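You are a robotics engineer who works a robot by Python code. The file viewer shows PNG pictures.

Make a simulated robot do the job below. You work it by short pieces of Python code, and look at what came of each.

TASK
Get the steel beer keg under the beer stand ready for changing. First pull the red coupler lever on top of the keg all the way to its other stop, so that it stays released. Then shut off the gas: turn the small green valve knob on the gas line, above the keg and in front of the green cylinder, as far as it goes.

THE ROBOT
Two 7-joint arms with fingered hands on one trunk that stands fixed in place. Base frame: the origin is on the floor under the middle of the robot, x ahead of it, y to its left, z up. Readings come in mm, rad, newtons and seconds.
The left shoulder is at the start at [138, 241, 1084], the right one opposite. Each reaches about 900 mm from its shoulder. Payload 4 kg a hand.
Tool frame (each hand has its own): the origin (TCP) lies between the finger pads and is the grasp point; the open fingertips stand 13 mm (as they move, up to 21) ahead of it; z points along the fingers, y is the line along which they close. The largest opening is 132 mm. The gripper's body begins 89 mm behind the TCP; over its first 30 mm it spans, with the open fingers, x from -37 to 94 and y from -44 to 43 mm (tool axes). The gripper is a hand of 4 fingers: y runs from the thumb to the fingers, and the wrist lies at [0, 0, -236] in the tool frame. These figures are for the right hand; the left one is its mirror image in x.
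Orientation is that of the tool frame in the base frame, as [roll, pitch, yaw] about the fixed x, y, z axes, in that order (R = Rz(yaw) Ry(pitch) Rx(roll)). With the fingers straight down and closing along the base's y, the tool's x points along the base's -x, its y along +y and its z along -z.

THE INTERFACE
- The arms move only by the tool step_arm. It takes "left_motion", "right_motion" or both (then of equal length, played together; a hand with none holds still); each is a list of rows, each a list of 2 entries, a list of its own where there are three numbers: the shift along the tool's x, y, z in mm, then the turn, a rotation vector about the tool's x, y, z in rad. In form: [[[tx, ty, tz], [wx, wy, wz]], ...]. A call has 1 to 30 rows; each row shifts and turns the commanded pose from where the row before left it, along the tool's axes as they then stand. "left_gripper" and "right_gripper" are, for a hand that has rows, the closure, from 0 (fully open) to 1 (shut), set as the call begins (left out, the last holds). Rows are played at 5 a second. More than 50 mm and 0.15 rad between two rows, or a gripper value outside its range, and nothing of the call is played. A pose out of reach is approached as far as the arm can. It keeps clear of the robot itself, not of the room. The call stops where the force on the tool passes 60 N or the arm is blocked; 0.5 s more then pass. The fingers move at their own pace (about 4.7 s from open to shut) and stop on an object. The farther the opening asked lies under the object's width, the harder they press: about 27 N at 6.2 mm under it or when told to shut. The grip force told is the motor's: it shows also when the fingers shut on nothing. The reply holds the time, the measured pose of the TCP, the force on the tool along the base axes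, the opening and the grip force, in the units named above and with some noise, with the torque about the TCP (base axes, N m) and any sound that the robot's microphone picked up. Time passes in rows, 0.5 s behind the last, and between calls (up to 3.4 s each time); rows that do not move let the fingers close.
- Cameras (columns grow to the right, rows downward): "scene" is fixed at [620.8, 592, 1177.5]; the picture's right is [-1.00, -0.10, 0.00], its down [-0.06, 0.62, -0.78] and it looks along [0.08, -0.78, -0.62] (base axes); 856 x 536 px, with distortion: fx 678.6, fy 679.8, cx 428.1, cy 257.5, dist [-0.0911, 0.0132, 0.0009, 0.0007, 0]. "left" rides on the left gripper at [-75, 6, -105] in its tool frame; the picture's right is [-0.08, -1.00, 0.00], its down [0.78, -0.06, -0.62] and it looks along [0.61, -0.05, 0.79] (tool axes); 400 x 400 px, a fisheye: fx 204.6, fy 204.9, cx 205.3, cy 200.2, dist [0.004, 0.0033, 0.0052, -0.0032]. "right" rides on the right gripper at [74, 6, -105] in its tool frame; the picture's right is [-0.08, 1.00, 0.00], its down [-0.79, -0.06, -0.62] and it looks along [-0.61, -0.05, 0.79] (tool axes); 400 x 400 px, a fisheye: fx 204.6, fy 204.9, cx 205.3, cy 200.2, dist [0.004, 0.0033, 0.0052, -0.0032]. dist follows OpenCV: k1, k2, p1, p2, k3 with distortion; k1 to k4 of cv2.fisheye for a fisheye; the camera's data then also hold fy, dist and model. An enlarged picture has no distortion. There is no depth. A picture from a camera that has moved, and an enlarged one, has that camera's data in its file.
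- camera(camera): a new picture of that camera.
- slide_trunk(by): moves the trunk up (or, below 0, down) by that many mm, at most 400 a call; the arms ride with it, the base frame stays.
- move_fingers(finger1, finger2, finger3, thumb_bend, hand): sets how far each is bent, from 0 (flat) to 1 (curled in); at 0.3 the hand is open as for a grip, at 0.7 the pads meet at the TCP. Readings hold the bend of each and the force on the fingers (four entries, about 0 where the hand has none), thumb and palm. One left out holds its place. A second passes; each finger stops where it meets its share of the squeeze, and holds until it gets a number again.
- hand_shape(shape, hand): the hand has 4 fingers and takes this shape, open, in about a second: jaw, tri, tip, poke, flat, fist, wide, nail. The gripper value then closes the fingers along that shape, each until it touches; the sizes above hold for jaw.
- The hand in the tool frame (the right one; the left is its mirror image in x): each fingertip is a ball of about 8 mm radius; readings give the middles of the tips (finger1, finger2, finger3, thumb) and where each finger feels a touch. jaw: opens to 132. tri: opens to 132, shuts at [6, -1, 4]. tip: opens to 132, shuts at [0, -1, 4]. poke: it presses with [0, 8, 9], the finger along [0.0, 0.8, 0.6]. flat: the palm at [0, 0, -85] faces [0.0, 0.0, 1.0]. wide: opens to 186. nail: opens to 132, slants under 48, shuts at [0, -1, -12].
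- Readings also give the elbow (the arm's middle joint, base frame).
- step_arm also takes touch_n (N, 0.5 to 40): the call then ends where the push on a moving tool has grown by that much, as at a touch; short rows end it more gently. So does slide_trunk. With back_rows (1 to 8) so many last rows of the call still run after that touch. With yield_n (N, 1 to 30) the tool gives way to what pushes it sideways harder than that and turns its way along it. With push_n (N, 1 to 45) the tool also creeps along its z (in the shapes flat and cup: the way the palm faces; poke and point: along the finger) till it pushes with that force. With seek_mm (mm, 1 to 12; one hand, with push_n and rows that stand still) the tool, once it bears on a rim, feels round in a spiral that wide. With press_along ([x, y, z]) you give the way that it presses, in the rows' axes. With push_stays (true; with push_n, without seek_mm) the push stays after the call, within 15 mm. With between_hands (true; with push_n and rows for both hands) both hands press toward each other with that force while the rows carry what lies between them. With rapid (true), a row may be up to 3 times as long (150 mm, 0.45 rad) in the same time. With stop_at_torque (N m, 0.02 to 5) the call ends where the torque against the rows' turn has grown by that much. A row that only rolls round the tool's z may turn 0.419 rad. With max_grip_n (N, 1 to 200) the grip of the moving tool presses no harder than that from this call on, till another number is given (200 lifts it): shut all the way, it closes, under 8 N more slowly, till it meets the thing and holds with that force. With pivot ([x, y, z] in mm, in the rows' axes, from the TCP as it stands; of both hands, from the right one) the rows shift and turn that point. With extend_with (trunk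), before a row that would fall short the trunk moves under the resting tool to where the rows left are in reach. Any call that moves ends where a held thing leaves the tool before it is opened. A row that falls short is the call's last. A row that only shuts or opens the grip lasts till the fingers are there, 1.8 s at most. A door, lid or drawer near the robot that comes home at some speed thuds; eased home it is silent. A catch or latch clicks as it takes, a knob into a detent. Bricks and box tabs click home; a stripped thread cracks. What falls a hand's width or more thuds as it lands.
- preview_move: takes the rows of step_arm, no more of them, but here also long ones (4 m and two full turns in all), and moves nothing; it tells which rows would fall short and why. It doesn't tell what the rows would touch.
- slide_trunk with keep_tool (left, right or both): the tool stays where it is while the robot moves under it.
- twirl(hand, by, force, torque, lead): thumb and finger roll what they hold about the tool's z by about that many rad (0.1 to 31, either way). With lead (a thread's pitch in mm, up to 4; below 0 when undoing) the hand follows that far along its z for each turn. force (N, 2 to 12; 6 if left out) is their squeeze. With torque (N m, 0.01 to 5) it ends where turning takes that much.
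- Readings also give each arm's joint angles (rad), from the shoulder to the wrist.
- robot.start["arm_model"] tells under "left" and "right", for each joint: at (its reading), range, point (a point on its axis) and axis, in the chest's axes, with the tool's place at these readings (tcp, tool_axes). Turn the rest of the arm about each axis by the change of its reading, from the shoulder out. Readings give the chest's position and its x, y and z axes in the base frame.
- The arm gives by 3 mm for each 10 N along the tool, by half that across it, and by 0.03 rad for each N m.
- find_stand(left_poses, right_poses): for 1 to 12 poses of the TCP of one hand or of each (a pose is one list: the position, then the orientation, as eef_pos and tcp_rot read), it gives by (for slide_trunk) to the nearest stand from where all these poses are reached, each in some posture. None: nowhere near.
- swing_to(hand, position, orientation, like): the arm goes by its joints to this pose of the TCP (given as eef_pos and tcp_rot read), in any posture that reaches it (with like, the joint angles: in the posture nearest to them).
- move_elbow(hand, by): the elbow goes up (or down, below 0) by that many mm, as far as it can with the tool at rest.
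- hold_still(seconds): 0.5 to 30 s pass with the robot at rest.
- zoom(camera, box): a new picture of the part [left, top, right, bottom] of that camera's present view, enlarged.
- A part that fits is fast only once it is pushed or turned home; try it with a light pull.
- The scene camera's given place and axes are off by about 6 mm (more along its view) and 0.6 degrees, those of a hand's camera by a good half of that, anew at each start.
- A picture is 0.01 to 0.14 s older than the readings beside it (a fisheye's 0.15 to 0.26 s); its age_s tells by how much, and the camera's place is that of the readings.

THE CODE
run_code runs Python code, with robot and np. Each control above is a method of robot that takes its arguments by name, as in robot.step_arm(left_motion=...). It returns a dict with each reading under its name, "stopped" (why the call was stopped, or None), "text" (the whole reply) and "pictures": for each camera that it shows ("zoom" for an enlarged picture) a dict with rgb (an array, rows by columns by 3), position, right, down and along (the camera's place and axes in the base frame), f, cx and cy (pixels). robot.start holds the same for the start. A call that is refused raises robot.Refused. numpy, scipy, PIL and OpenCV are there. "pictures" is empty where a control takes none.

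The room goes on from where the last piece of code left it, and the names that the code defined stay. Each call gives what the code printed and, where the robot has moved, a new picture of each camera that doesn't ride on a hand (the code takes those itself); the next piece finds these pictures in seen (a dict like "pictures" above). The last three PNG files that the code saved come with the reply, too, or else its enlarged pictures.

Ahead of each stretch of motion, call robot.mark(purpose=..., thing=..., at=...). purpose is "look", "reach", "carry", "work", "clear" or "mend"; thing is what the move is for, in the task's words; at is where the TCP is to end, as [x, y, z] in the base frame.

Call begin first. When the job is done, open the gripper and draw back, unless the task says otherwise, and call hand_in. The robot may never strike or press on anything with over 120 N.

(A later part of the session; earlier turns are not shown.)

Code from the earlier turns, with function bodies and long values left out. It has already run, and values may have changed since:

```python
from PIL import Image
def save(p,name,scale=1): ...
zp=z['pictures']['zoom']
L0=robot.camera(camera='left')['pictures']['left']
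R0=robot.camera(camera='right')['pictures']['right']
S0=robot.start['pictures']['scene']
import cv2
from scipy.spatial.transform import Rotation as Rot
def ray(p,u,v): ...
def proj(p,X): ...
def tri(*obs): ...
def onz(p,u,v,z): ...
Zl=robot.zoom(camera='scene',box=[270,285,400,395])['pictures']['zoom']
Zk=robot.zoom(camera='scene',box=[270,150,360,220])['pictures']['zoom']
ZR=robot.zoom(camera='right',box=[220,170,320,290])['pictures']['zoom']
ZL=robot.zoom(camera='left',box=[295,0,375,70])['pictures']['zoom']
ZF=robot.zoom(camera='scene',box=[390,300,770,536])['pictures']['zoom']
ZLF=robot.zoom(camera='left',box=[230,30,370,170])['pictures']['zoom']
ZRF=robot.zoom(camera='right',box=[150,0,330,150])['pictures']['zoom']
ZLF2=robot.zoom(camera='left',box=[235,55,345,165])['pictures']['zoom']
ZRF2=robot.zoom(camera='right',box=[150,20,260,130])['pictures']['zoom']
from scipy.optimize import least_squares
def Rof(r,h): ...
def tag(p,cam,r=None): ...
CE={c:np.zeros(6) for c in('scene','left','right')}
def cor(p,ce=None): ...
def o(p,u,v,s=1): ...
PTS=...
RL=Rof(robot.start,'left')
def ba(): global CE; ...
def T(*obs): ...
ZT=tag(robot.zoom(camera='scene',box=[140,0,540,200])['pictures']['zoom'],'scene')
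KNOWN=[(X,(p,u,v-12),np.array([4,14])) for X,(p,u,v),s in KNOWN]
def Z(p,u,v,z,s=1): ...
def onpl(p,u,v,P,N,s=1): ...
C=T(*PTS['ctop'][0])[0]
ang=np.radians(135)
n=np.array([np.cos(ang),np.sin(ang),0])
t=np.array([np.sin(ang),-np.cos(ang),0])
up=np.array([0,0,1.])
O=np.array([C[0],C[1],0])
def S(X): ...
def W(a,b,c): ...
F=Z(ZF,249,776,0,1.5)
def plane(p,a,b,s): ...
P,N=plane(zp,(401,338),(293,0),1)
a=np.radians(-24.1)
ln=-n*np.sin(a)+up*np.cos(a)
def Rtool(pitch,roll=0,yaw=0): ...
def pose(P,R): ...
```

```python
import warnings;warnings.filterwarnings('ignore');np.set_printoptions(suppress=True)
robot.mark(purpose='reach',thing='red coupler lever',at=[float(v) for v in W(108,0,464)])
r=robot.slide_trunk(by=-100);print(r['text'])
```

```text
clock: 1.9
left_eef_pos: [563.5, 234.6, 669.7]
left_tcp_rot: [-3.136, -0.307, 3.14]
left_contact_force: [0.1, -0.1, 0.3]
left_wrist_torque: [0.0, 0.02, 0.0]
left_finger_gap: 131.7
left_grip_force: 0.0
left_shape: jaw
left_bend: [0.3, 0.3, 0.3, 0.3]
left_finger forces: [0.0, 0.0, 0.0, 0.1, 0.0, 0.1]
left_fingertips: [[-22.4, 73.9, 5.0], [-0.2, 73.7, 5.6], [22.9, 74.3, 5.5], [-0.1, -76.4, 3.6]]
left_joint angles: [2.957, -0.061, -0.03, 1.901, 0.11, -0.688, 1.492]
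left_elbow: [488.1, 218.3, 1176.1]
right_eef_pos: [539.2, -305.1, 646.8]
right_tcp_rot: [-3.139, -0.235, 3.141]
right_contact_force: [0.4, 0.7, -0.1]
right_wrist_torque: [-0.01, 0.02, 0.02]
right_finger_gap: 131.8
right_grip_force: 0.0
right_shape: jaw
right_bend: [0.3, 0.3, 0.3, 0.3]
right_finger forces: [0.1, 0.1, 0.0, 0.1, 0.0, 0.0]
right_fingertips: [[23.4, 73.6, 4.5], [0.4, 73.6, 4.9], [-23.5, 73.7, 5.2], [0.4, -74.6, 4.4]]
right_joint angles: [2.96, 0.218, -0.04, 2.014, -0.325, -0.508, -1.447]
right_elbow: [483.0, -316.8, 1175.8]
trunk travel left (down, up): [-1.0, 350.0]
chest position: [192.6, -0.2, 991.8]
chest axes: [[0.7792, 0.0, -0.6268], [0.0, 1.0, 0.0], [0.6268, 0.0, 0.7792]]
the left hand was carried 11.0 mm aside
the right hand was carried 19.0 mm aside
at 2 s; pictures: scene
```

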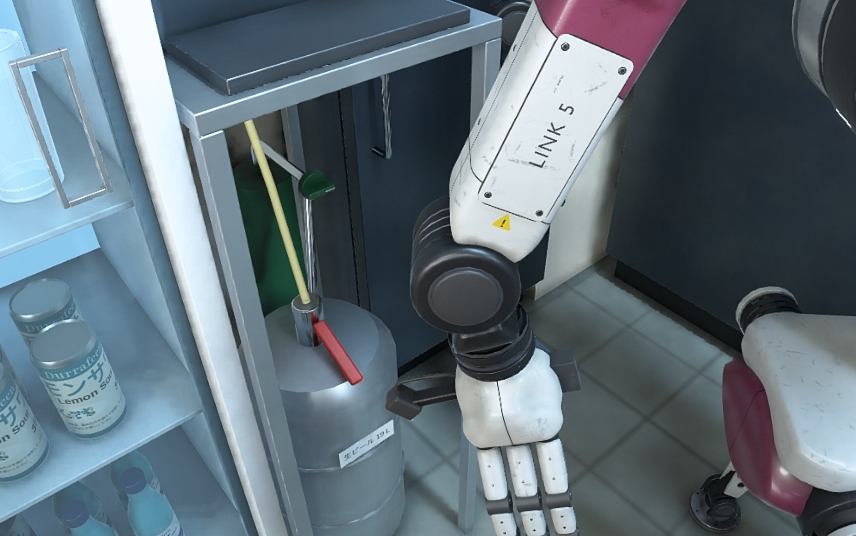

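```python
def cam(c):
    q=robot.camera(camera=c);return tag(q['pictures'][c],c,r)
def zoom(c,box):
    q=robot.zoom(camera=c,box=[int(b) for b in box]);return tag(q['pictures']['zoom'],c,r)
def zoomat(c,X,w,base=None):
    p=base or cam(c);u,v=proj(cor(p),X);H,Wd=p['rgb'].shape[:2];h=w*H/Wd
    u=np.clip(u,w/2,Wd-w/2);v=np.clip(v,h/2,H-h/2)
    return zoom(c,[u-w/2,v-h/2,u+w/2,v+h/2])
AM=robot.start['arm_model']['left']
def fk(q,rr=None):
    rr=rr or r
    Rm=np.eye(3);tr=np.zeros(3);pts=[]
    for i in range(7):
        p=np.array(AM['point'][i]);pts.append(Rm@p+tr)
        Ri=Rot.from_rotvec(np.array(AM['axis'][i])*(q[i]-AM['at'][i])).as_matrix()
        tr=tr+Rm@(p-Ri@p);Rm=Rm@Ri
    Cx=np.array(rr['chest axes']).T;cp=np.array(rr['chest position'])
    return Cx@(Rm@np.array(AM['tcp'])+tr)+cp,Cx@Rm@np.array(AM['tool_axes']).T,[Cx@p+cp for p in pts]
rg=np.array(AM['range'])
def ik(P,R,q0):
    def f(q):
        p,Rr,_=fk(q);return np.r_[p-P,300*Rot.from_matrix(Rr@R.T).as_rotvec(),2*(q-q0)]
    s=least_squares(f,np.clip(q0,rg[:,0]+1e-3,rg[:,1]-1e-3),bounds=(rg[:,0],rg[:,1]));return s.x,np.linalg.norm(s.fun[:6])
def cur(): return np.array(r['left_eef_pos']),Rof(r,'left')
def rows(P0,R0,poses):
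    out=[]
    for P,R in poses:
        out.append([[float(v) for v in R0.T@(P-P0)],[float(v) for v in Rot.from_matrix(R0.T@R).as_rotvec()]]);P0,R0=P,R
    return out
def sl(R0,R1,s): return R0@Rot.from_rotvec(s*Rot.from_matrix(R0.T@R1).as_rotvec()).as_matrix()
def line(P0,R0,P1,R1,N): return [(P0+(P1-P0)*s,sl(R0,R1,s)) for s in np.arange(1,N+1)/N]
print(fk(r['left_joint angles'])[0],S(r['left_eef_pos']))
P0,R0_=cur()
for pitch in(25,35,45):
    q=np.array(r['left_joint angles']);Rg=Rtool(pitch);G=W(108,0,464)
    Pp,Rp=P0,R0_
    for P,R in[(G-130*Rg[:,2],Rg),(G,Rg),(W(90,0,565),Rg),(W(180,-30,640),Rtool(10,-30)),(W(60,-59,675),Rtool(0,-90)),(W(-26,-59,675),Rtool(0,-90)),(W(-26,-59,675),Rtool(0,0))]:
        for Pi,Ri in line(Pp,Rp,P,R,6): q,e=ik(Pi,Ri,q)
        Pp,Rp=P,R;pts=fk(q)[2];print(pitch,S(P),q.round(2),round(e,1),'elbow',S(pts[3]),S(pts[4]),'wrist',S(pts[5]))
    print(robot.preview_move(left_motion=rows(P0,R0_,[(G-130*Rg[:,2],Rg),(G,Rg),(W(90,0,565),Rg),(W(180,-30,640),Rtool(10,-30)),(W(60,-59,675),Rtool(0,-90)),(W(-26,-59,675),Rtool(0,-90)),(W(-26,-59,675),Rtool(0,0))]))['text'])
R1=cam('right');L1=cam('left');save(R1,'R1.png',2);save(L1,'L1.png',2)
ZR1=zoomat('right',W(70,0,480),70,R1);save(ZR1,'ZR1.png',2)
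```

```text
[562.73864131 234.24046128 671.26316729] [466.8  31.  669.7]
25 [225.8  -0.  518.9] [ 2.15  0.2   0.37  1.59 -0.82  0.93  1.22] 0.0 elbow [528.2  62.2 918.1] [488.6  59.4 820.1] wrist [440.   -0.  618.8]
25 [108.  -0. 464.] [ 1.9  -0.03  0.43  0.94 -0.92  0.66  1.5 ] 0.0 elbow [484.1 -11.2 837.6] [421.7   9.5 754.7] wrist [322.2  -0.  563.8]
25 [ 90.   0. 565.] [ 2.2   0.    0.46  1.28 -0.73  0.65  1.36] 0.0 elbow [471.9  16.5 934.8] [405.9  27.3 852.8] wrist [304.2  -0.  664.8]
25 [180. -30. 640.] [ 2.22  0.32  0.6   1.76 -0.86  1.01  1.56] 0.0 elbow [553.4  82.4 943.4] [497.4  63.5 855.6] wrist [412.7 -30.  681. ]
25 [ 60. -59. 675.] [ 1.98  0.2   0.98  1.39 -0.97  0.83  2.55] 0.0 elbow [522.4  44.2 873.7] [441.5  29.7 807.1] wrist [296.3 -59.1 675. ]
25 [-26. -59. 675.] [ 1.93 -0.04  1.01  0.94 -1.07  0.67  2.78] 0.0 elbow [467.2 -18.4 858.4] [378.8 -11.7 800.6] wrist [210.3 -59.1 675. ]
25 [-26. -59. 675.] [ 2.06 -0.16  0.66  0.94 -0.83  0.82  1.37] 0.0 elbow [440.5 -37.2 893.6] [356.7 -27.3 829.9] wrist [210.3 -59.  674.9]
every row is in reach
left fingertips at the last pose, as now bent (base frame): [[904.0, -129.0, 695.0], [904.0, -129.0, 672.0], [904.0, -128.0, 649.0], [797.0, -234.0, 672.0]]
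35 [214.5  -0.  538.6] [ 2.3   0.18  0.39  1.67 -0.64  0.71  1.15] 0.0 elbow [515.8  59.7 967.5] [468.8  57.1 872.7] wrist [408.1  -0.  674.1]
35 [108.  -0. 464.] [ 1.98 -0.01  0.51  1.01 -0.83  0.42  1.38] 0.0 elbow [479.6  -0.6 863.3] [412.4  17.  783.5] wrist [301.6  -0.  599.5]
35 [ 90.   0. 565.] [ 2.28 -0.02  0.47  1.3  -0.61  0.43  1.3 ] 0.0 elbow [465.   12.6 961.7] [394.5  24.1 883.7] wrist [283.6  -0.  700.5]
35 [180. -30. 640.] [ 2.18  0.37  0.67  1.76 -0.88  0.97  1.51] 0.0 elbow [567.3  88.4 932.7] [507.6  67.9 847.8] wrist [412.7 -30.  681. ]
35 [ 60. -59. 675.] [ 1.95  0.22  1.05  1.39 -1.    0.79  2.51] 0.0 elbow [530.5  45.8 863.2] [447.7  31.  799.1] wrist [296.3 -59.1 675. ]
35 [-26. -59. 675.] [ 1.91 -0.03  1.07  0.94 -1.11  0.64  2.76] 0.0 elbow [471.8 -16.9 851.3] [382.7 -10.4 794.8] wrist [210.3 -59.1 675. ]
35 [-26. -59. 675.] [ 2.04 -0.13  0.74  0.94 -0.88  0.79  1.33] 0.0 elbow [446.2 -31.8 886.8] [361.4 -22.8 824.2] wrist [210.3 -59.  674.9]
every row is in reach
left fingertips at the last pose, as now bent (base frame): [[904.0, -129.0, 695.0], [904.0, -129.0, 672.0], [904.0, -128.0, 649.0], [797.0, -234.0, 672.0]]
45 [199.9  -0.  555.9] [ 2.42  0.1   0.39  1.67 -0.44  0.47  1.1 ] 0.0 elbow [ 496.1   42.1 1010.8] [441.1  44.  920.5] wrist [367.1  -0.  723. ]
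45 [108.  -0. 464.] [ 2.04 -0.03  0.55  1.01 -0.59  0.19  1.16] 0.0 elbow [471.   -1.3 881.9] [398.3  16.4 807.1] wrist [275.1  -0.  631.1]
45 [ 90.   0. 565.] [ 2.33 -0.07  0.47  1.26 -0.43  0.2   1.19] 0.0 elbow [454.7   1.  981.6] [379.   15.5 909.1] wrist [257.1  -0.  732.1]
45 [180. -30. 640.] [ 2.11  0.44  0.78  1.76 -0.91  0.88  1.43] 0.0 elbow [590.4  95.6 913.2] [524.5  73.2 833.5] wrist [412.7 -30.  681. ]
45 [ 60. -59. 675.] [ 1.88  0.25  1.16  1.39 -1.05  0.72  2.45] 0.0 elbow [544.1  46.5 844.4] [458.1  31.5 784.8] wrist [296.3 -59.1 675. ]
45 [-26. -59. 675.] [ 1.86 -0.01  1.18  0.94 -1.18  0.59  2.72] 0.0 elbow [479.7 -15.6 838.8] [389.2  -9.4 784.4] wrist [210.3 -59.1 675. ]
45 [-26. -59. 675.] [ 1.99 -0.09  0.87  0.94 -0.97  0.74  1.27] 0.0 elbow [456.6 -23.9 873.4] [370.  -16.2 813.1] wrist [210.3 -59.  674.9]
every row is in reach
left fingertips at the last pose, as now bent (base frame): [[904.0, -129.0, 695.0], [904.0, -129.0, 672.0], [904.0, -128.0, 649.0], [797.0, -234.0, 672.0]]
at 2 s; pictures: scene, R1.png, L1.png, ZR1.png
```

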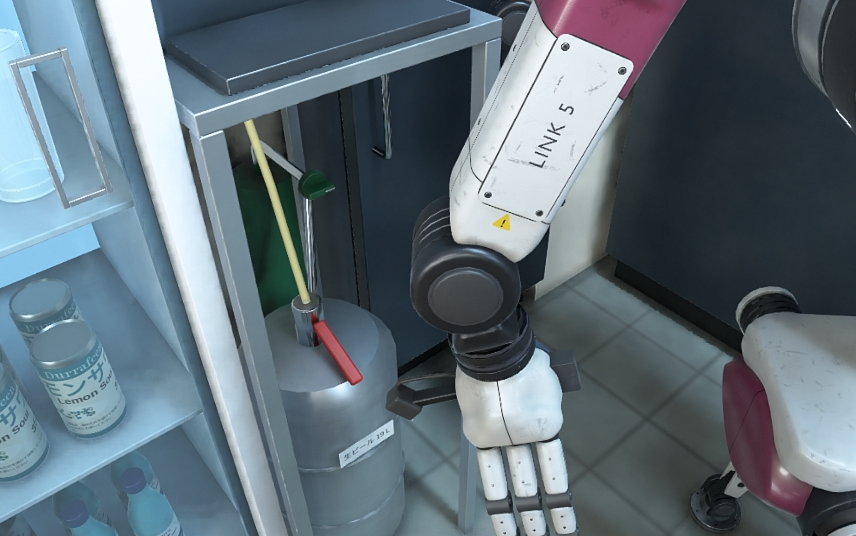

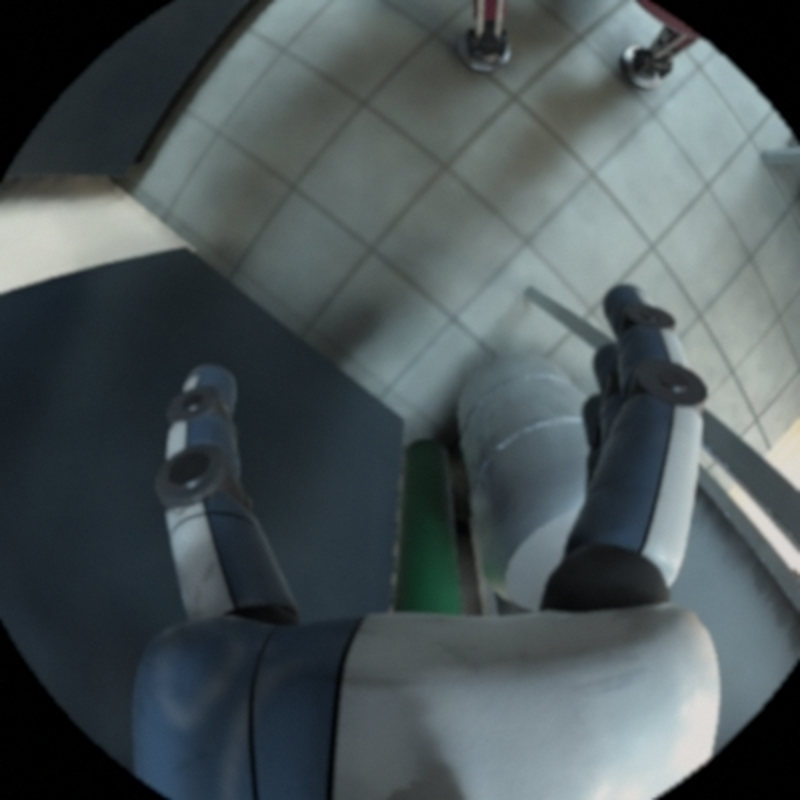

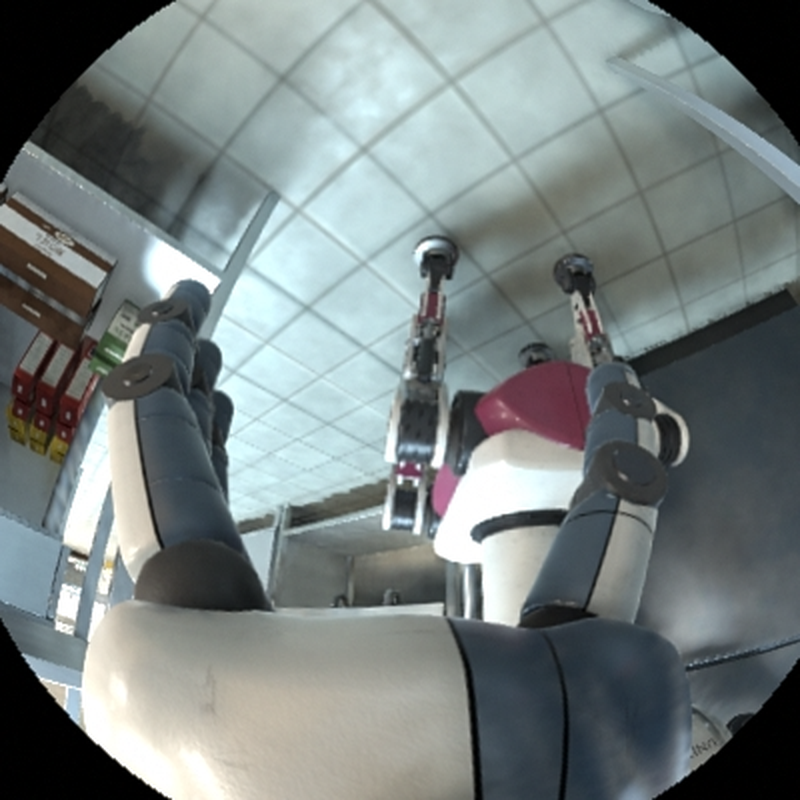

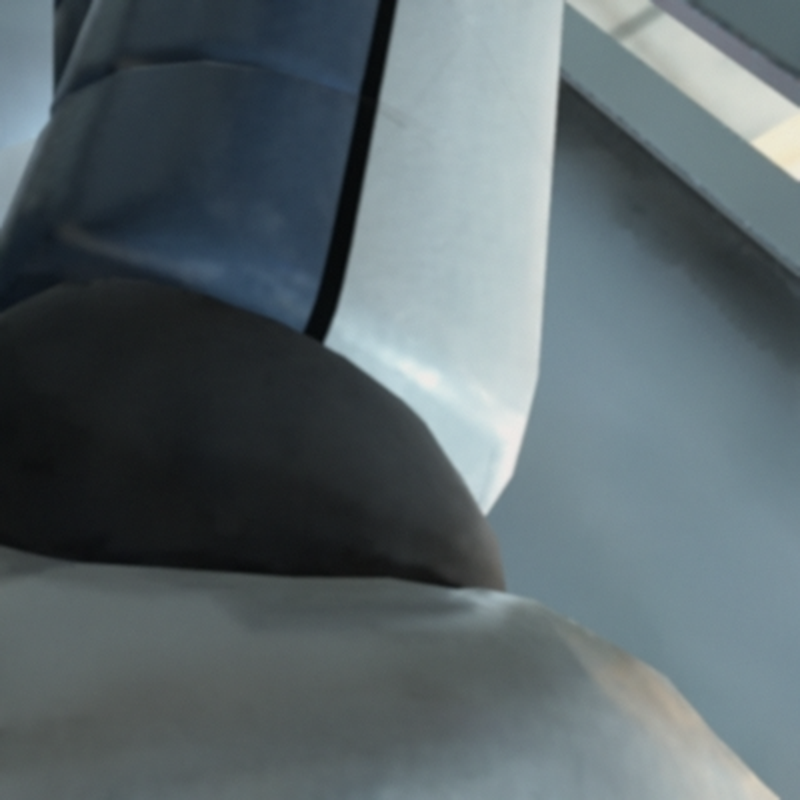

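```python
def show(r):
    P,R=np.array(r['left_eef_pos']),Rof(r,'left');F=np.array(r['left_contact_force']);M=np.array(r['left_wrist_torque'])
    print('stop',r['stopped'],'| S',S(P),'F(n,t,z)',np.round([F@n,F@t,F[2]],1),'M',np.round([M@n,M@t,M[2]],2),'gap',r['left_finger_gap'],'grip',r['left_grip_force'],r['left_finger forces'])
    print('  tips',[list(map(float,S(P+R@np.array(x)))) for x in r['left_fingertips']],'elbow',S(r['left_elbow']),r['left_joint angles'])
    for l in r['text'].split('\n'):
        if not l.startswith(('left_','right_','clock','trunk travel','chest')) or 'touch' in l: print('  >>',l)
def ease(N):
    s=np.arange(1,N+1)/N;return 0.4*s+0.6*(3*s*s-2*s**3)
Rg=Rtool(40);G=W(111,0,467);PRE=G-65*Rg[:,2]
r=robot.hand_shape(shape='tip',hand='left');show(r)
P0,R0_=cur()
ps=[(P0+(PRE-P0)*s,sl(R0_,Rg,s)) for s in ease(14)]
rw=rows(P0,R0_,ps);print(max(np.linalg.norm(x[0]) for x in rw),max(np.linalg.norm(x[1]) for x in rw))
print(robot.preview_move(left_motion=rw)['text'])
r=robot.step_arm(left_motion=rw,left_gripper=0.62);show(r);print(r['left_fingertips'],S(PRE))
L2=cam('left');save(L2,'L2.png',2)
ZL2=zoomat('left',W(75,0,485),130,L2);save(ZL2,'ZL2.png',2)
Zs2=zoom('scene',[270,270,470,420]);save(Zs2,'Zs2.png')
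```

```text
stop None | S [465.6  29.9 669.5] F(n,t,z) [ 0.1  0.1 -0.5] M [-0.02  0.04  0.01] gap 131.8 grip 0.0 [0.1, 0.1, 0.0, 0.1, 0.0, 0.0]
  tips [[519.2, 119.0, 672.3], [518.7, 81.0, 663.8], [549.8, 88.4, 686.4], [412.4, -24.9, 666.3]] elbow [ 509.5  -30.8 1176.4] [2.957, -0.061, -0.03, 1.901, 0.11, -0.688, 1.492]
31.96854133754258 0.1282959117675771
every row is in reach
left fingertips at the last pose, as now bent (base frame): [[833.0, 66.0, 532.0], [813.0, 49.0, 504.0], [812.0, 87.0, 497.0], [706.0, -57.0, 504.0]]
stop None | S [162.7   3.  506. ] F(n,t,z) [-0.6  0.2 -0.5] M [ 0.02 -0.01  0.01] gap 50.3 grip 0.2 [0.0, 0.0, 0.1, 0.0, 0.0, 0.1]
  tips [[158.0, 105.6, 530.9], [159.5, 35.7, 502.5], [185.9, 105.4, 496.4], [160.6, -32.2, 504.0]] elbow [498.8  41.7 934. ] [2.192, 0.108, 0.499, 1.407, -0.548, 0.447, 1.08]
  >> left joints allow a turn about the tool's z of: [1.396, -4.887]
[[-21.9, 102.6, -12.4], [0.6, 32.7, 4.8], [22.5, 102.4, -11.2], [0.1, -35.2, 2.8]] [160.8   0.  508.8]
at 6 s; pictures: scene, L2.png, ZL2.png, Zs2.png
```

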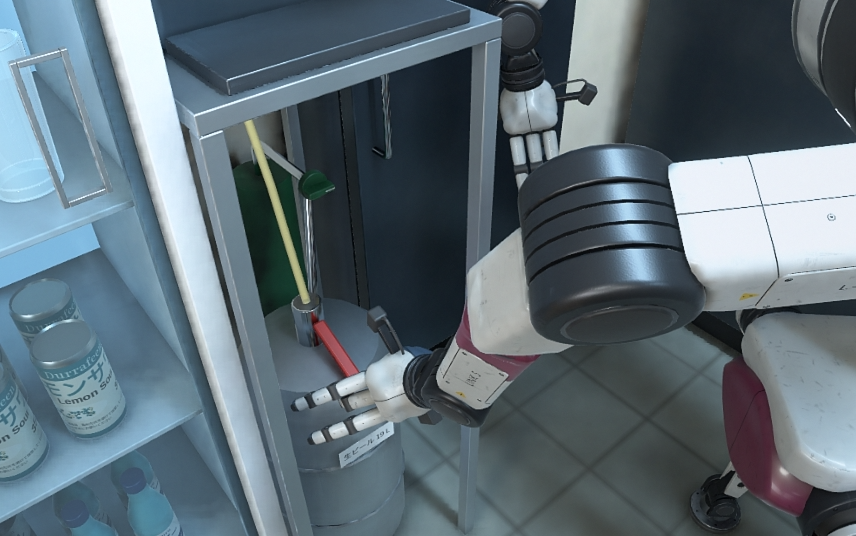

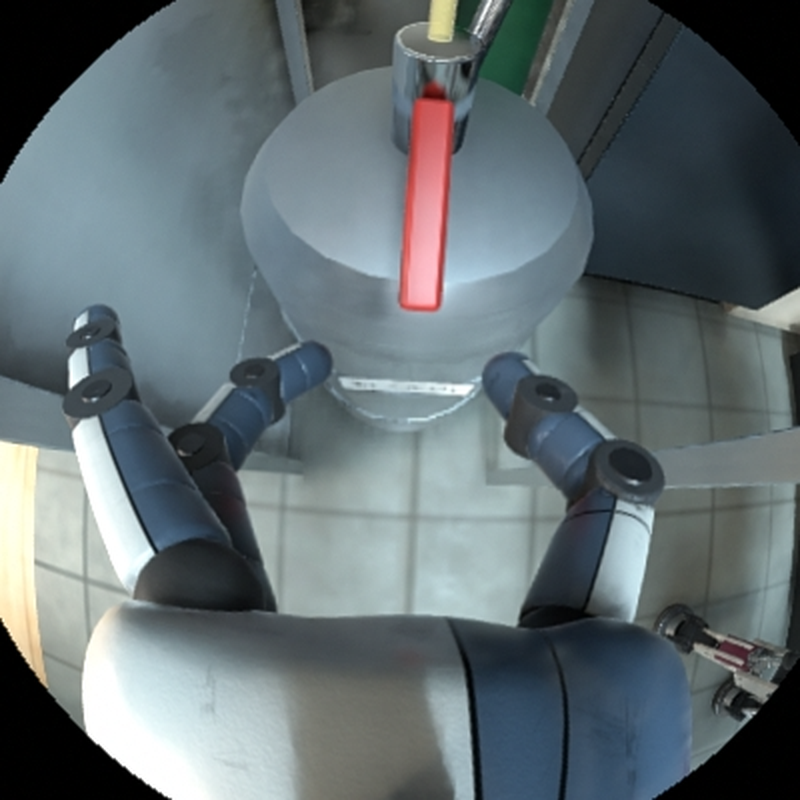

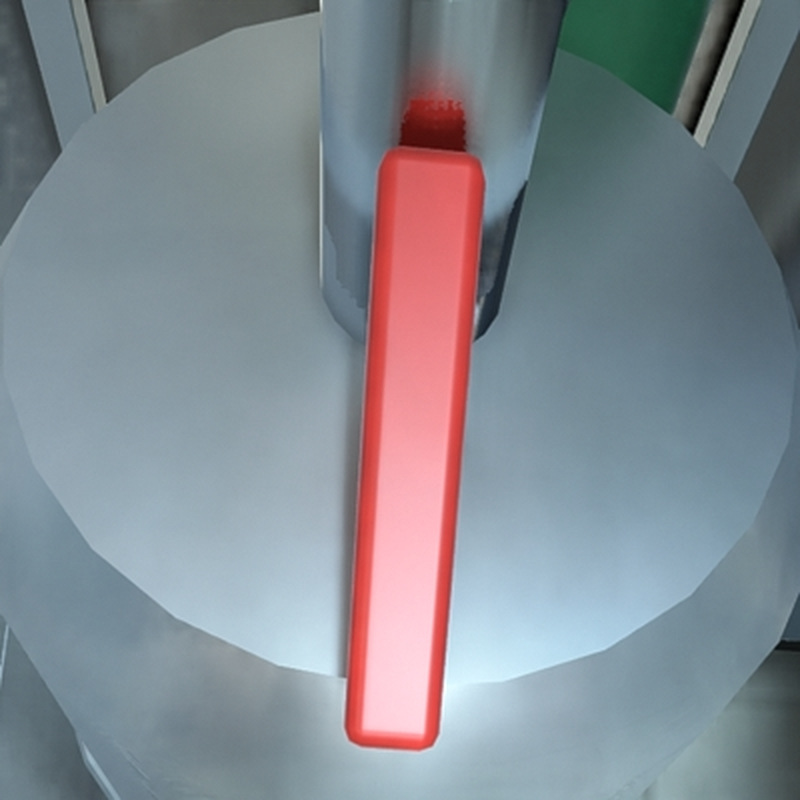

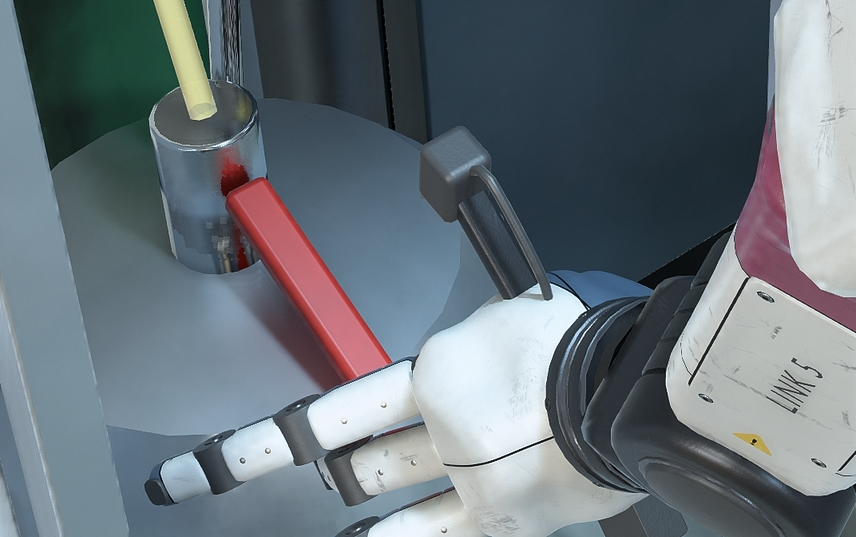

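```python
def crop(p,box,s,name,marks=()):
    im=Image.fromarray(p['rgb']).crop(box);im=im.resize((im.width*s,im.height*s),Image.BICUBIC);a=np.array(im)
    for X in marks:
        u,v=proj(cor(p),X);cv2.drawMarker(a,(int((u+.5-box[0])*s),int((v+.5-box[1])*s)),(255,255,0),cv2.MARKER_CROSS,12,1)
    if name: Image.fromarray(a).save(name)
    return a
P,R=cur();tips=[P+R@np.array(x) for x in r['left_fingertips']]
print(R.T@(L2['position']-P))
Image.fromarray(np.hstack([crop(Zl,(300,150,400,250),5,None),crop(Zl,(480,405,580,505),5,None)])).save('a.png')
ZL3=zoomat('left',P,150,L2);crop(ZL3,(0,0,400,400),2,'b.png',tips)
Zs3=zoom('scene',[280,370,400,460]);crop(Zs3,(0,0,856,536),1,'c.png',tips)
```

```text
[ -74.99319667    3.83895615 -103.53464574]
at 6 s; pictures: a.png, b.png, c.png
```

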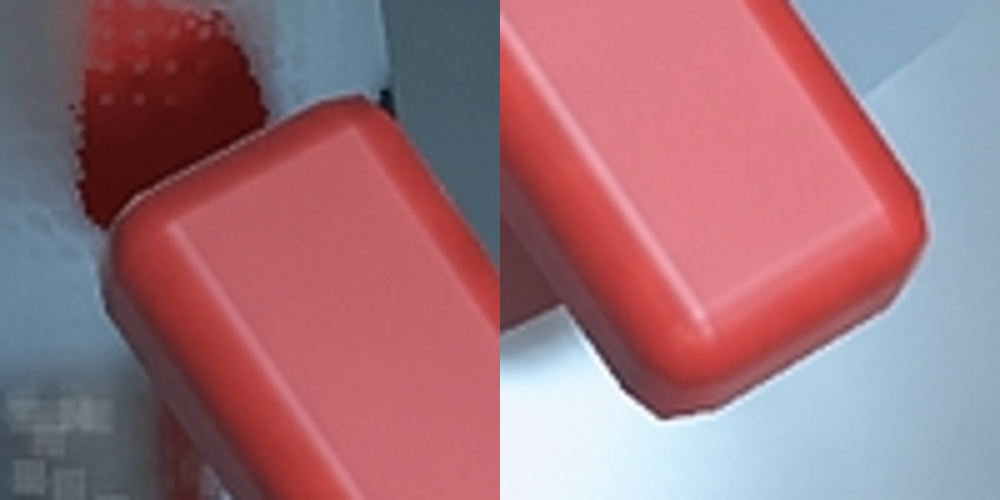

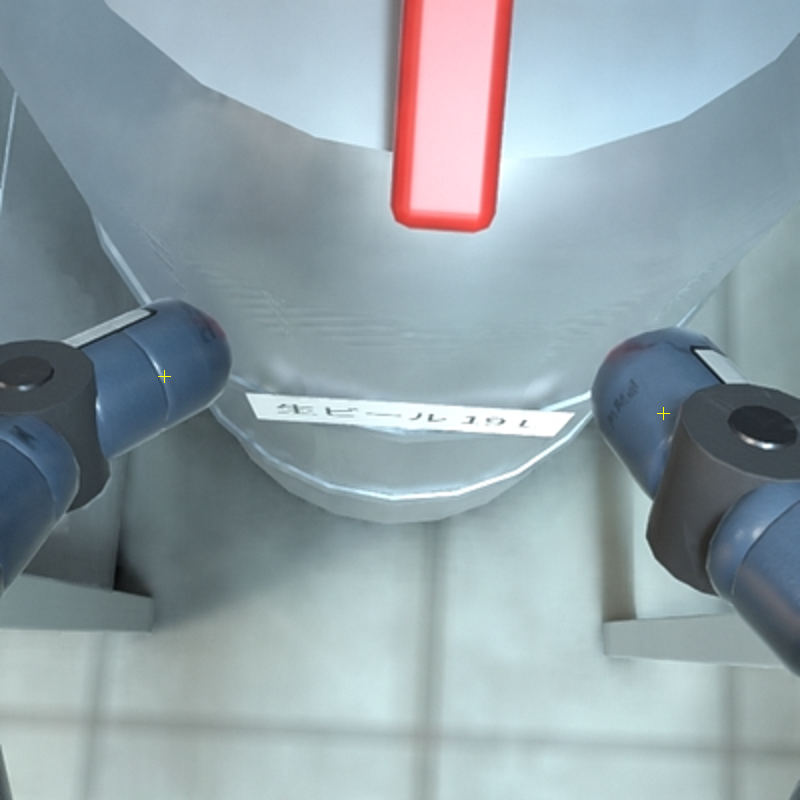

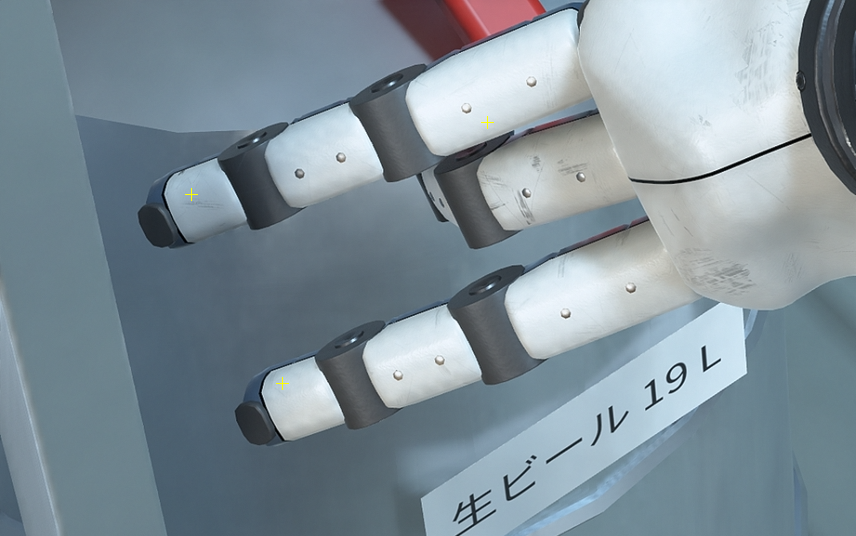

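```python
q=robot.camera(camera='left');print(q['text'],q.keys())
# camera in tool frame from the start
Ps,Rs=np.array(robot.start['left_eef_pos']),Rof(robot.start,'left')
Ac=lambda p:np.c_[p['right'],p['down'],p['along']]
cpos=Rs.T@(L0['position']-Ps);cax=Rs.T@Ac(L0);print(cpos,cax)
def pose_from_cam(p):
    R=Rot.from_matrix(Ac(p)@cax.T).as_matrix();return p['position']-R@cpos,R
for p in(L2,q['pictures']['left']):
    P,R=pose_from_cam(p);print(S(P),Rot.from_matrix(Rg.T@R).as_rotvec())
print(Rot.from_matrix(Rg.T@cur()[1]).as_rotvec())
PTS.pop('tip',None)
PTS['tl']=([o(Zl,480+205/5,405+320/5),o(ZL2,363,733,2)],None)
PTS['tr']=([o(Zl,480+385/5,405+215/5),o(ZL2,423,736,2)],None)
PTS['rl']=([o(Zl,300+173/5,150+224/5),o(ZL2,398,162,2)],None)
PTS['rr']=([o(Zl,300+352/5,150+130/5),o(ZL2,467,167,2)],None)
PTS['ctop'][0].append(o(L2,440,38,2))
PTS['legR']=([o(ZF,249,776,1.5),o(ZL3,605,655,2)],0)
K_old=KNOWN
for KN in (K_old,[]):
    KNOWN=KN;ba()
    for k in('tl','tr','rl','rr','ctop','mo','mi','legR'): X,e=T(*PTS[k][0]);print(k,S(X),e)
    P,R=pose_from_cam(L2);tips=[P+R@np.array(x) for x in r['left_fingertips']]
    print([proj(cor(ZL3),tips[i])*2 for i in(1,3)],[proj(cor(Zs3),tips[i]) for i in(0,2)],[proj(cor(ZF),k[0])*1.5 for k in K_old])
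```

```text
taken dict_keys(['stopped', 'text', 'taken', 'pictures'])
[ -75.40312782    5.41950884 -103.09149935] [[-0.07760911  0.78403637  0.61592852]
 [-0.99704507 -0.06015149 -0.04918722]
 [-0.00148795 -0.61779658  0.78622266]]
[163.2   1.5 506. ] [-0.00240281  0.00884766  0.00090401]
[163.2   1.5 506. ] [-0.00240281  0.00884766  0.00090401]
[-0.00168132  0.00966362  0.00078475]
cost 16.564735473866566 45
[[ -0.9  -8.5  -4.7 -10.  -10.5   0.1]
 [  1.2   0.2  -3.8   2.   -2.2   1.6]
 [  1.6  -0.3  -3.    5.2   5.5  -2.3]]
f1 [ 532.  -390.6   -0. ] [2.2 2.5 0.5]
f2 [ 387.7 -246.5   -0.1] [2.2 2.4 0.5]
f3 [ 252.9 -384.9    0. ] [2.3 2.7 0.5]
f5 [ 675.8 -245.6   -0. ] [2.2 2.3 0.5]
f6 [ 530.9 -101.6    0.1] [2.1 2.2 0.5]
f7 [ 394.  -529.     0.1] [2.3 2.8 0.5]
f8 [ 252.7 -673.3   -0. ] [2.7 3.6 0.5]
ctop [ 870.5 -121.   526.9] [1.5 2.  1.5]
mo [ 829.1 -190.2  677. ] [1.5 2.  1.6]
mi [ 839.5 -180.2  676.9] [1.5 2.  1.6]
tl [789.7 -32.1 464.4] [1.4 2.  2.5]
tr [781.1 -41.  464.4] [1.3 2.2 2.8]
rl [854.1 -96.2 505.2] [1.9 2.6 2.2]
rr [ 845.3 -105.   505.5] [1.9 2.9 2.3]
legR [627.7 -84.1  -0.1] [2.  1.9 0.5]
tl [118.2   2.5 464.5] [0.2, 0.2]
tr [118.1  -9.9 464.4] [0.0, 0.0]
rl [ 27.3   2.5 505.2] [0.1, 0.1]
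rr [ 27.4  -9.8 505.5] [0.0, 0.0]
ctop [ -2.   -3.3 526.9] [0.2, 0.1, 0.4, 0.4]
mo [-21.4 -81.5 677.1] [0.0, 0.0]
mi [-21.7 -67.1 677. ] [0.1, 0.1]
legR [ 195.1 -150.1   -4.1] [0.5, 0.5]
[array([173.7223774 , 361.12124303]), array([672.46917607, 396.91630832])] [array([191.98994191, 206.41142111]), array([283.54172651, 396.20626602])] [array([429.15685904, 170.3496365 ]), array([557.34148602, 180.05729285]), array([692.74531344, 190.71175986])]
cost 16.18182674308112 39
[[ -1.9  -7.1  -4.5 -10.6 -11.2   0.2]
 [  1.4   0.1  -4.    1.8  -2.1   1.4]
 [  1.6  -0.3  -2.9   5.1   5.7  -2.3]]
f1 [ 531.8 -390.5   -0. ] [2.2 2.5 0.5]
f2 [ 387.5 -246.4   -0.1] [2.3 2.4 0.5]
f3 [ 252.6 -384.8    0. ] [2.4 2.7 0.5]
f5 [ 675.7 -245.5   -0. ] [2.2 2.3 0.5]
f6 [ 530.8 -101.4    0.1] [2.2 2.2 0.5]
f7 [ 393.8 -528.9    0.1] [2.3 2.8 0.5]
f8 [ 252.5 -673.4   -0. ] [2.8 3.6 0.5]
ctop [ 870.4 -121.   526.8] [1.5 2.  1.5]
mo [ 828.9 -190.3  677.1] [1.7 2.1 1.7]
mi [ 839.2 -180.3  677. ] [1.7 2.1 1.7]
tl [789.5 -32.1 464.1] [1.5 2.1 2.6]
tr [780.9 -41.  464. ] [1.5 2.2 2.9]
rl [853.9 -96.1 505.1] [2.  2.6 2.2]
rr [ 845.1 -104.9  505.4] [2.1 2.9 2.4]
legR [627.5 -83.8  -0.1] [2.2 1.9 0.5]
tl [118.3   2.3 464.2] [0.1, 0.1]
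tr [118.2 -10.1 464.1] [0.0, 0.0]
rl [ 27.4   2.5 505.1] [0.1, 0.1]
rr [ 27.5  -9.8 505.4] [0.0, 0.0]
ctop [ -1.8  -3.4 526.8] [0.2, 0.1, 0.3, 0.3]
mo [-21.4 -81.7 677.2] [0.0, 0.0]
mi [-21.6 -67.4 677.1] [0.1, 0.1]
legR [ 195.3 -150.2   -4.2] [0.4, 0.4]
[array([173.11093164, 359.06938667]), array([671.84117576, 395.02466741])] [array([191.08627896, 204.49426336]), array([282.56725887, 394.04514852])] [array([424.26406037, 166.37367581]), array([552.04689066, 175.98960413]), array([687.01275709, 186.53084153])]
at 6 s; pictures: none, as the robot has not moved
```

```python
KNOWN=K_old
import io,contextlib
with contextlib.redirect_stdout(io.StringIO()): ba()
cs={k:T(*PTS[k][0])[0] for k in('tl','tr','rl','rr')}
A=(cs['rl']+cs['rr'])/2;B=(cs['tl']+cs['tr'])/2;ld=(B-A)/np.linalg.norm(B-A);ln=np.cross(t,ld);ln*=np.sign(ln[2])
# silhouette points of the tip in the scene zoom
sil=[(480+u/5,405+v/5) for u,v in[(165,420),(215,410),(300,365),(385,315),(428,240),(422,205),(125,390),(70,305),(0,205),(360,95)]]
def sd(x,uv):
    a,d=ray(cor(Zl),*uv);th,rad=x;ss=(B-a)@d+np.linspace(-40,40,801);Pp=a+ss[:,None]*d-((A+B)/2-ln*th/2)
    qq=np.abs(np.c_[Pp@ld,Pp@t,Pp@ln])-[np.linalg.norm(B-A)/2,6.2,th/2-rad]
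    return (np.linalg.norm(np.maximum(qq,0),axis=1)-rad).min()
s=least_squares(lambda x:[sd(x,uv) for uv in sil],[10,3]);print(s.x,s.fun.round(2))
th=float(np.clip(s.x[0],8,12))
PIV=A-ln*th/2-ld*3;PIN=PIV+ld*92;print(S(PIV),S(PIN))
off=np.array([0.3,-1,4.2])
P0,R0_=pose_from_cam(L2);G=PIN-R0_@off
robot.mark(purpose='reach',thing='red coupler lever',at=[float(v) for v in G])
r=robot.step_arm(left_motion=rows(P0,R0_,[(P0+(G-P0)*s,R0_) for s in ease(6)]),left_gripper=0.72);show(r);print(S(G))
L4=cam('left');print(S(pose_from_cam(L4)[0]))
ZL4=zoomat('left',PIN,150,L4);crop(ZL4,(0,0,400,400),2,'b.png',[PIN+9*t,PIN-9*t,cs['tl'],cs['tr']])
Zs4=zoom('scene',[290,330,410,420]);crop(Zs4,(0,0,856,536),1,'c.png',[PIN+9*t])
```

```text
[10.41675605  3.2339981 ] [-0.17 -0.39 -0.12 -0.09 -0.24 -0.04  0.24  0.13  0.24  0.59]
[ 22.5  -3.6 501.8] [106.3  -3.7 464. ]
stop None | S [108.8  -3.2 466.6] F(n,t,z) [-1.1  0.  -1.2] M [-0.01 -0.01  0.  ] gap 36.2 grip 0.1 [0.0, 0.0, 0.0, 0.1, 0.0, 0.0]
  tips [[101.5, 98.1, 491.3], [105.4, 22.9, 463.1], [132.4, 98.0, 456.4], [105.6, -31.2, 464.0]] elbow [480.3   5.6 874.3] [2.011, 0.012, 0.595, 1.058, -0.639, 0.286, 1.134]
  >> left joints allow a turn about the tool's z of: [1.222, -5.061]
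[109.3  -2.7 467. ]
[112.   -2.6 467.5]
at 8 s; pictures: scene, b.png, c.png
```

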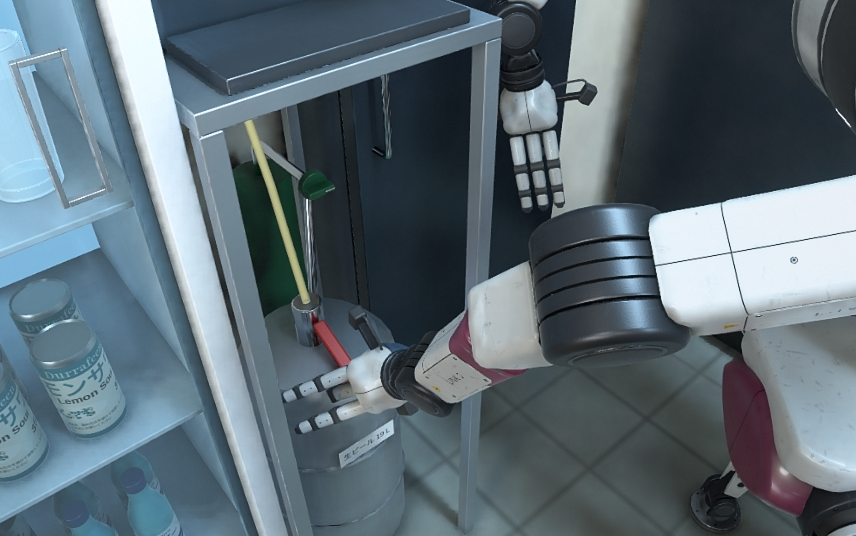

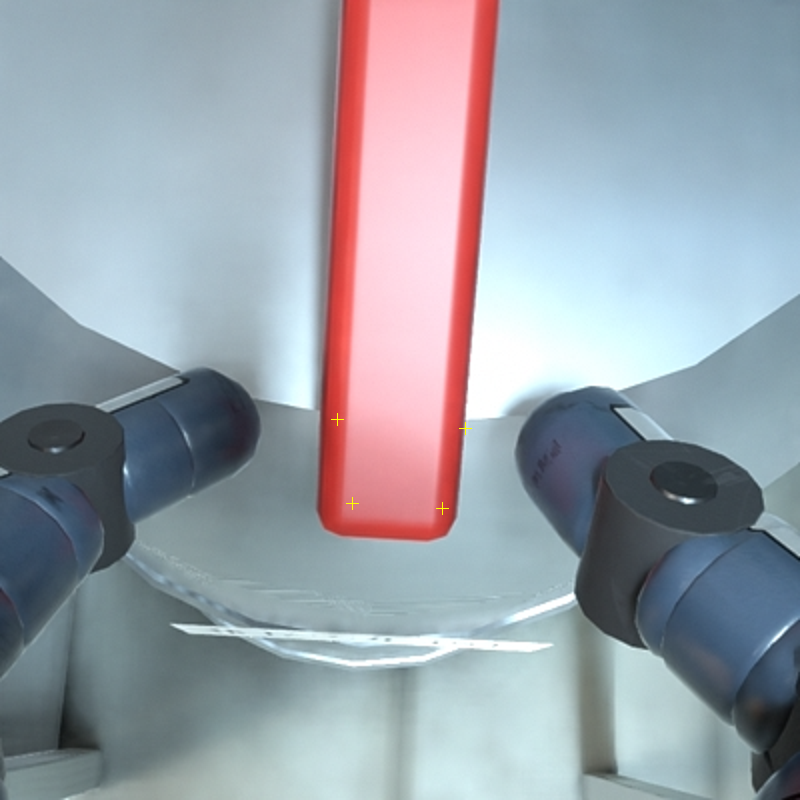

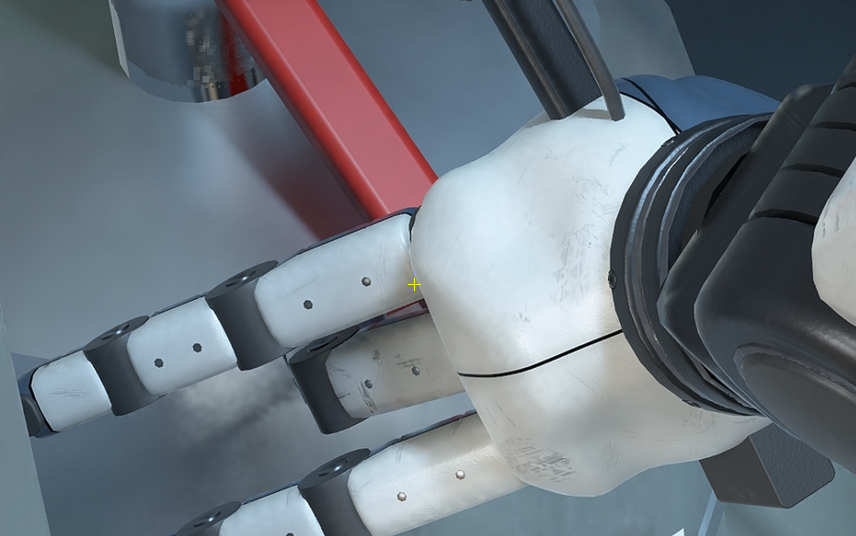

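```python
from scipy.ndimage import map_coordinates
def edges(p,X0,X1,N=200):
    ss=np.linspace(0,1,N);pc=cor(p);uv=np.array([proj(pc,X0+(X1-X0)*s) for s in ss]);im=p['rgb'].astype(float)
    red=map_coordinates(im[...,0]-im[...,1],[uv[:,1],uv[:,0]],order=1)
    lum=map_coordinates(im[...,1],[uv[:,1],uv[:,0]],order=1)
    i=np.where(red>35)[0]
    return (ss[i[0]],ss[i[-1]]) if len(i) else (np.nan,np.nan)
ZL5=zoomat('left',PIN-ld*10,70,L4)
for nm,p in dict(Zl=Zl,ZL=ZL,ZL2=ZL2,ZL3=ZL3,ZL4=ZL4,ZL5=ZL5,Zs4=Zs4).items():
    out=[]
    for L_ in(20,45,70,85,95):
        c=PIV+ld*L_;a,b=edges(p,c-20*t,c+20*t,801);out.append((round(40*(b-a),2),round(20*(a+b)-20,1)))
    a,b=edges(p,PIV+ld*80,PIV+ld*120,801)
    d=cor(p)['position']-(PIV+ld*70)
    print(nm,np.array(out).tolist(),'end',80+40*b,'view',np.round([d@ld,d@t,d@ln]))
crop(ZL5,(0,0,400,400),2,'b.png');save(L4,'L4.png',2)
```

```text
Zl [[25.95, 2.3], [20.1, -0.6], [21.1, -0.1], [21.7, 0.2], [24.65, 1.7]] end 105.65 view [248. 321. 879.]
ZL [[20.95, -0.2], [21.1, 0.0], [21.45, 0.2], [21.35, 0.2], [20.9, 0.0]] end 106.95 view [ 78.  99. 617.]
ZL2 [[20.15, -0.2], [20.1, -0.0], [20.1, 0.0], [20.15, 0.1], [19.9, 0.0]] end 105.6 view [ 35.  11. 190.]
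ZL3 [[nan, nan], [nan, nan], [20.1, 0.0], [20.15, 0.1], [19.95, 0.0]] end 105.6 view [ 35.  11. 190.]
ZL4 [[nan, nan], [20.1, 1.2], [19.95, 1.3], [20.0, 1.2], [19.9, 1.2]] end 108.8 view [  4.   6. 134.]
ZL5 [[nan, nan], [nan, nan], [19.8, 1.2], [19.8, 1.2], [19.75, 1.1]] end 104.85 view [  4.   6. 134.]
Zs4 [[25.95, 2.3], [19.7, -0.9], [19.65, -0.8], [nan, nan], [nan, nan]] end nan view [248. 321. 879.]
at 8 s; pictures: b.png, L4.png
```

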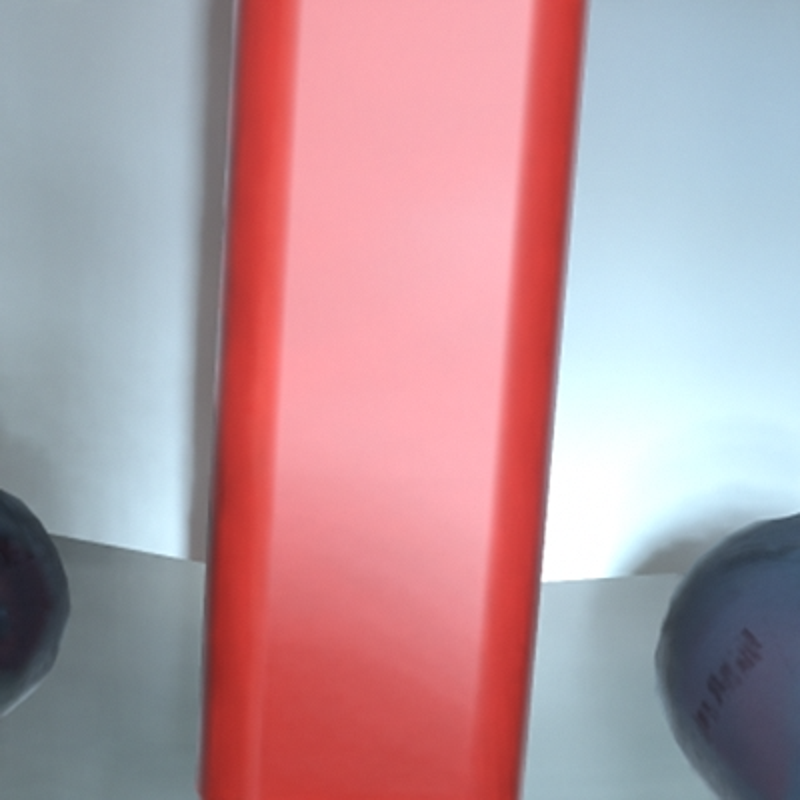

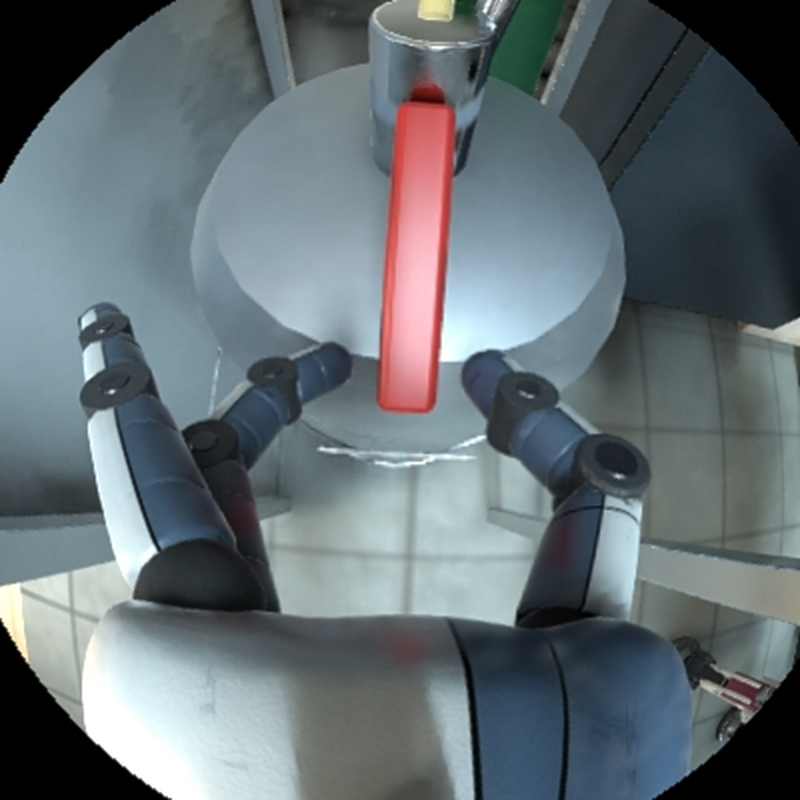

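```python
Z0=[[0,0,0],[0,0,0]]
r=robot.step_arm(left_motion=[Z0]*3,left_gripper=1.0);show(r);print(r['left_fingertips'],r['left_bend'])
L5=cam('left');save(L5,'L5.png',2)
```

```text
stop None | S [108.3  -3.1 466.5] F(n,t,z) [-1.6  0.4 -0.8] M [-0.02 -0.02  0.03] gap 15.6 grip 27.1 [0.0, 24.8, 0.0, 0.0, 25.2, 0.0]
  tips [[93.0, 81.7, 483.2], [104.3, 12.1, 463.7], [121.0, 77.9, 447.7], [105.8, -18.6, 464.8]] elbow [480.3   5.6 874.3] [2.011, 0.01, 0.592, 1.056, -0.635, 0.288, 1.134]
  >> left_touch: [-, [-0.1, 9.7, 4.9], -, [0.0, -9.8, 2.3]]
  >> left joints allow a turn about the tool's z of: [1.222, -5.061]
[[-22.6, 84.8, 1.0], [-0.5, 15.2, 4.9], [22.6, 81.0, 2.7], [-0.3, -15.5, 3.0]] [0.19, 0.66, 0.23, 0.65]
at 10 s; pictures: scene, L5.png
```

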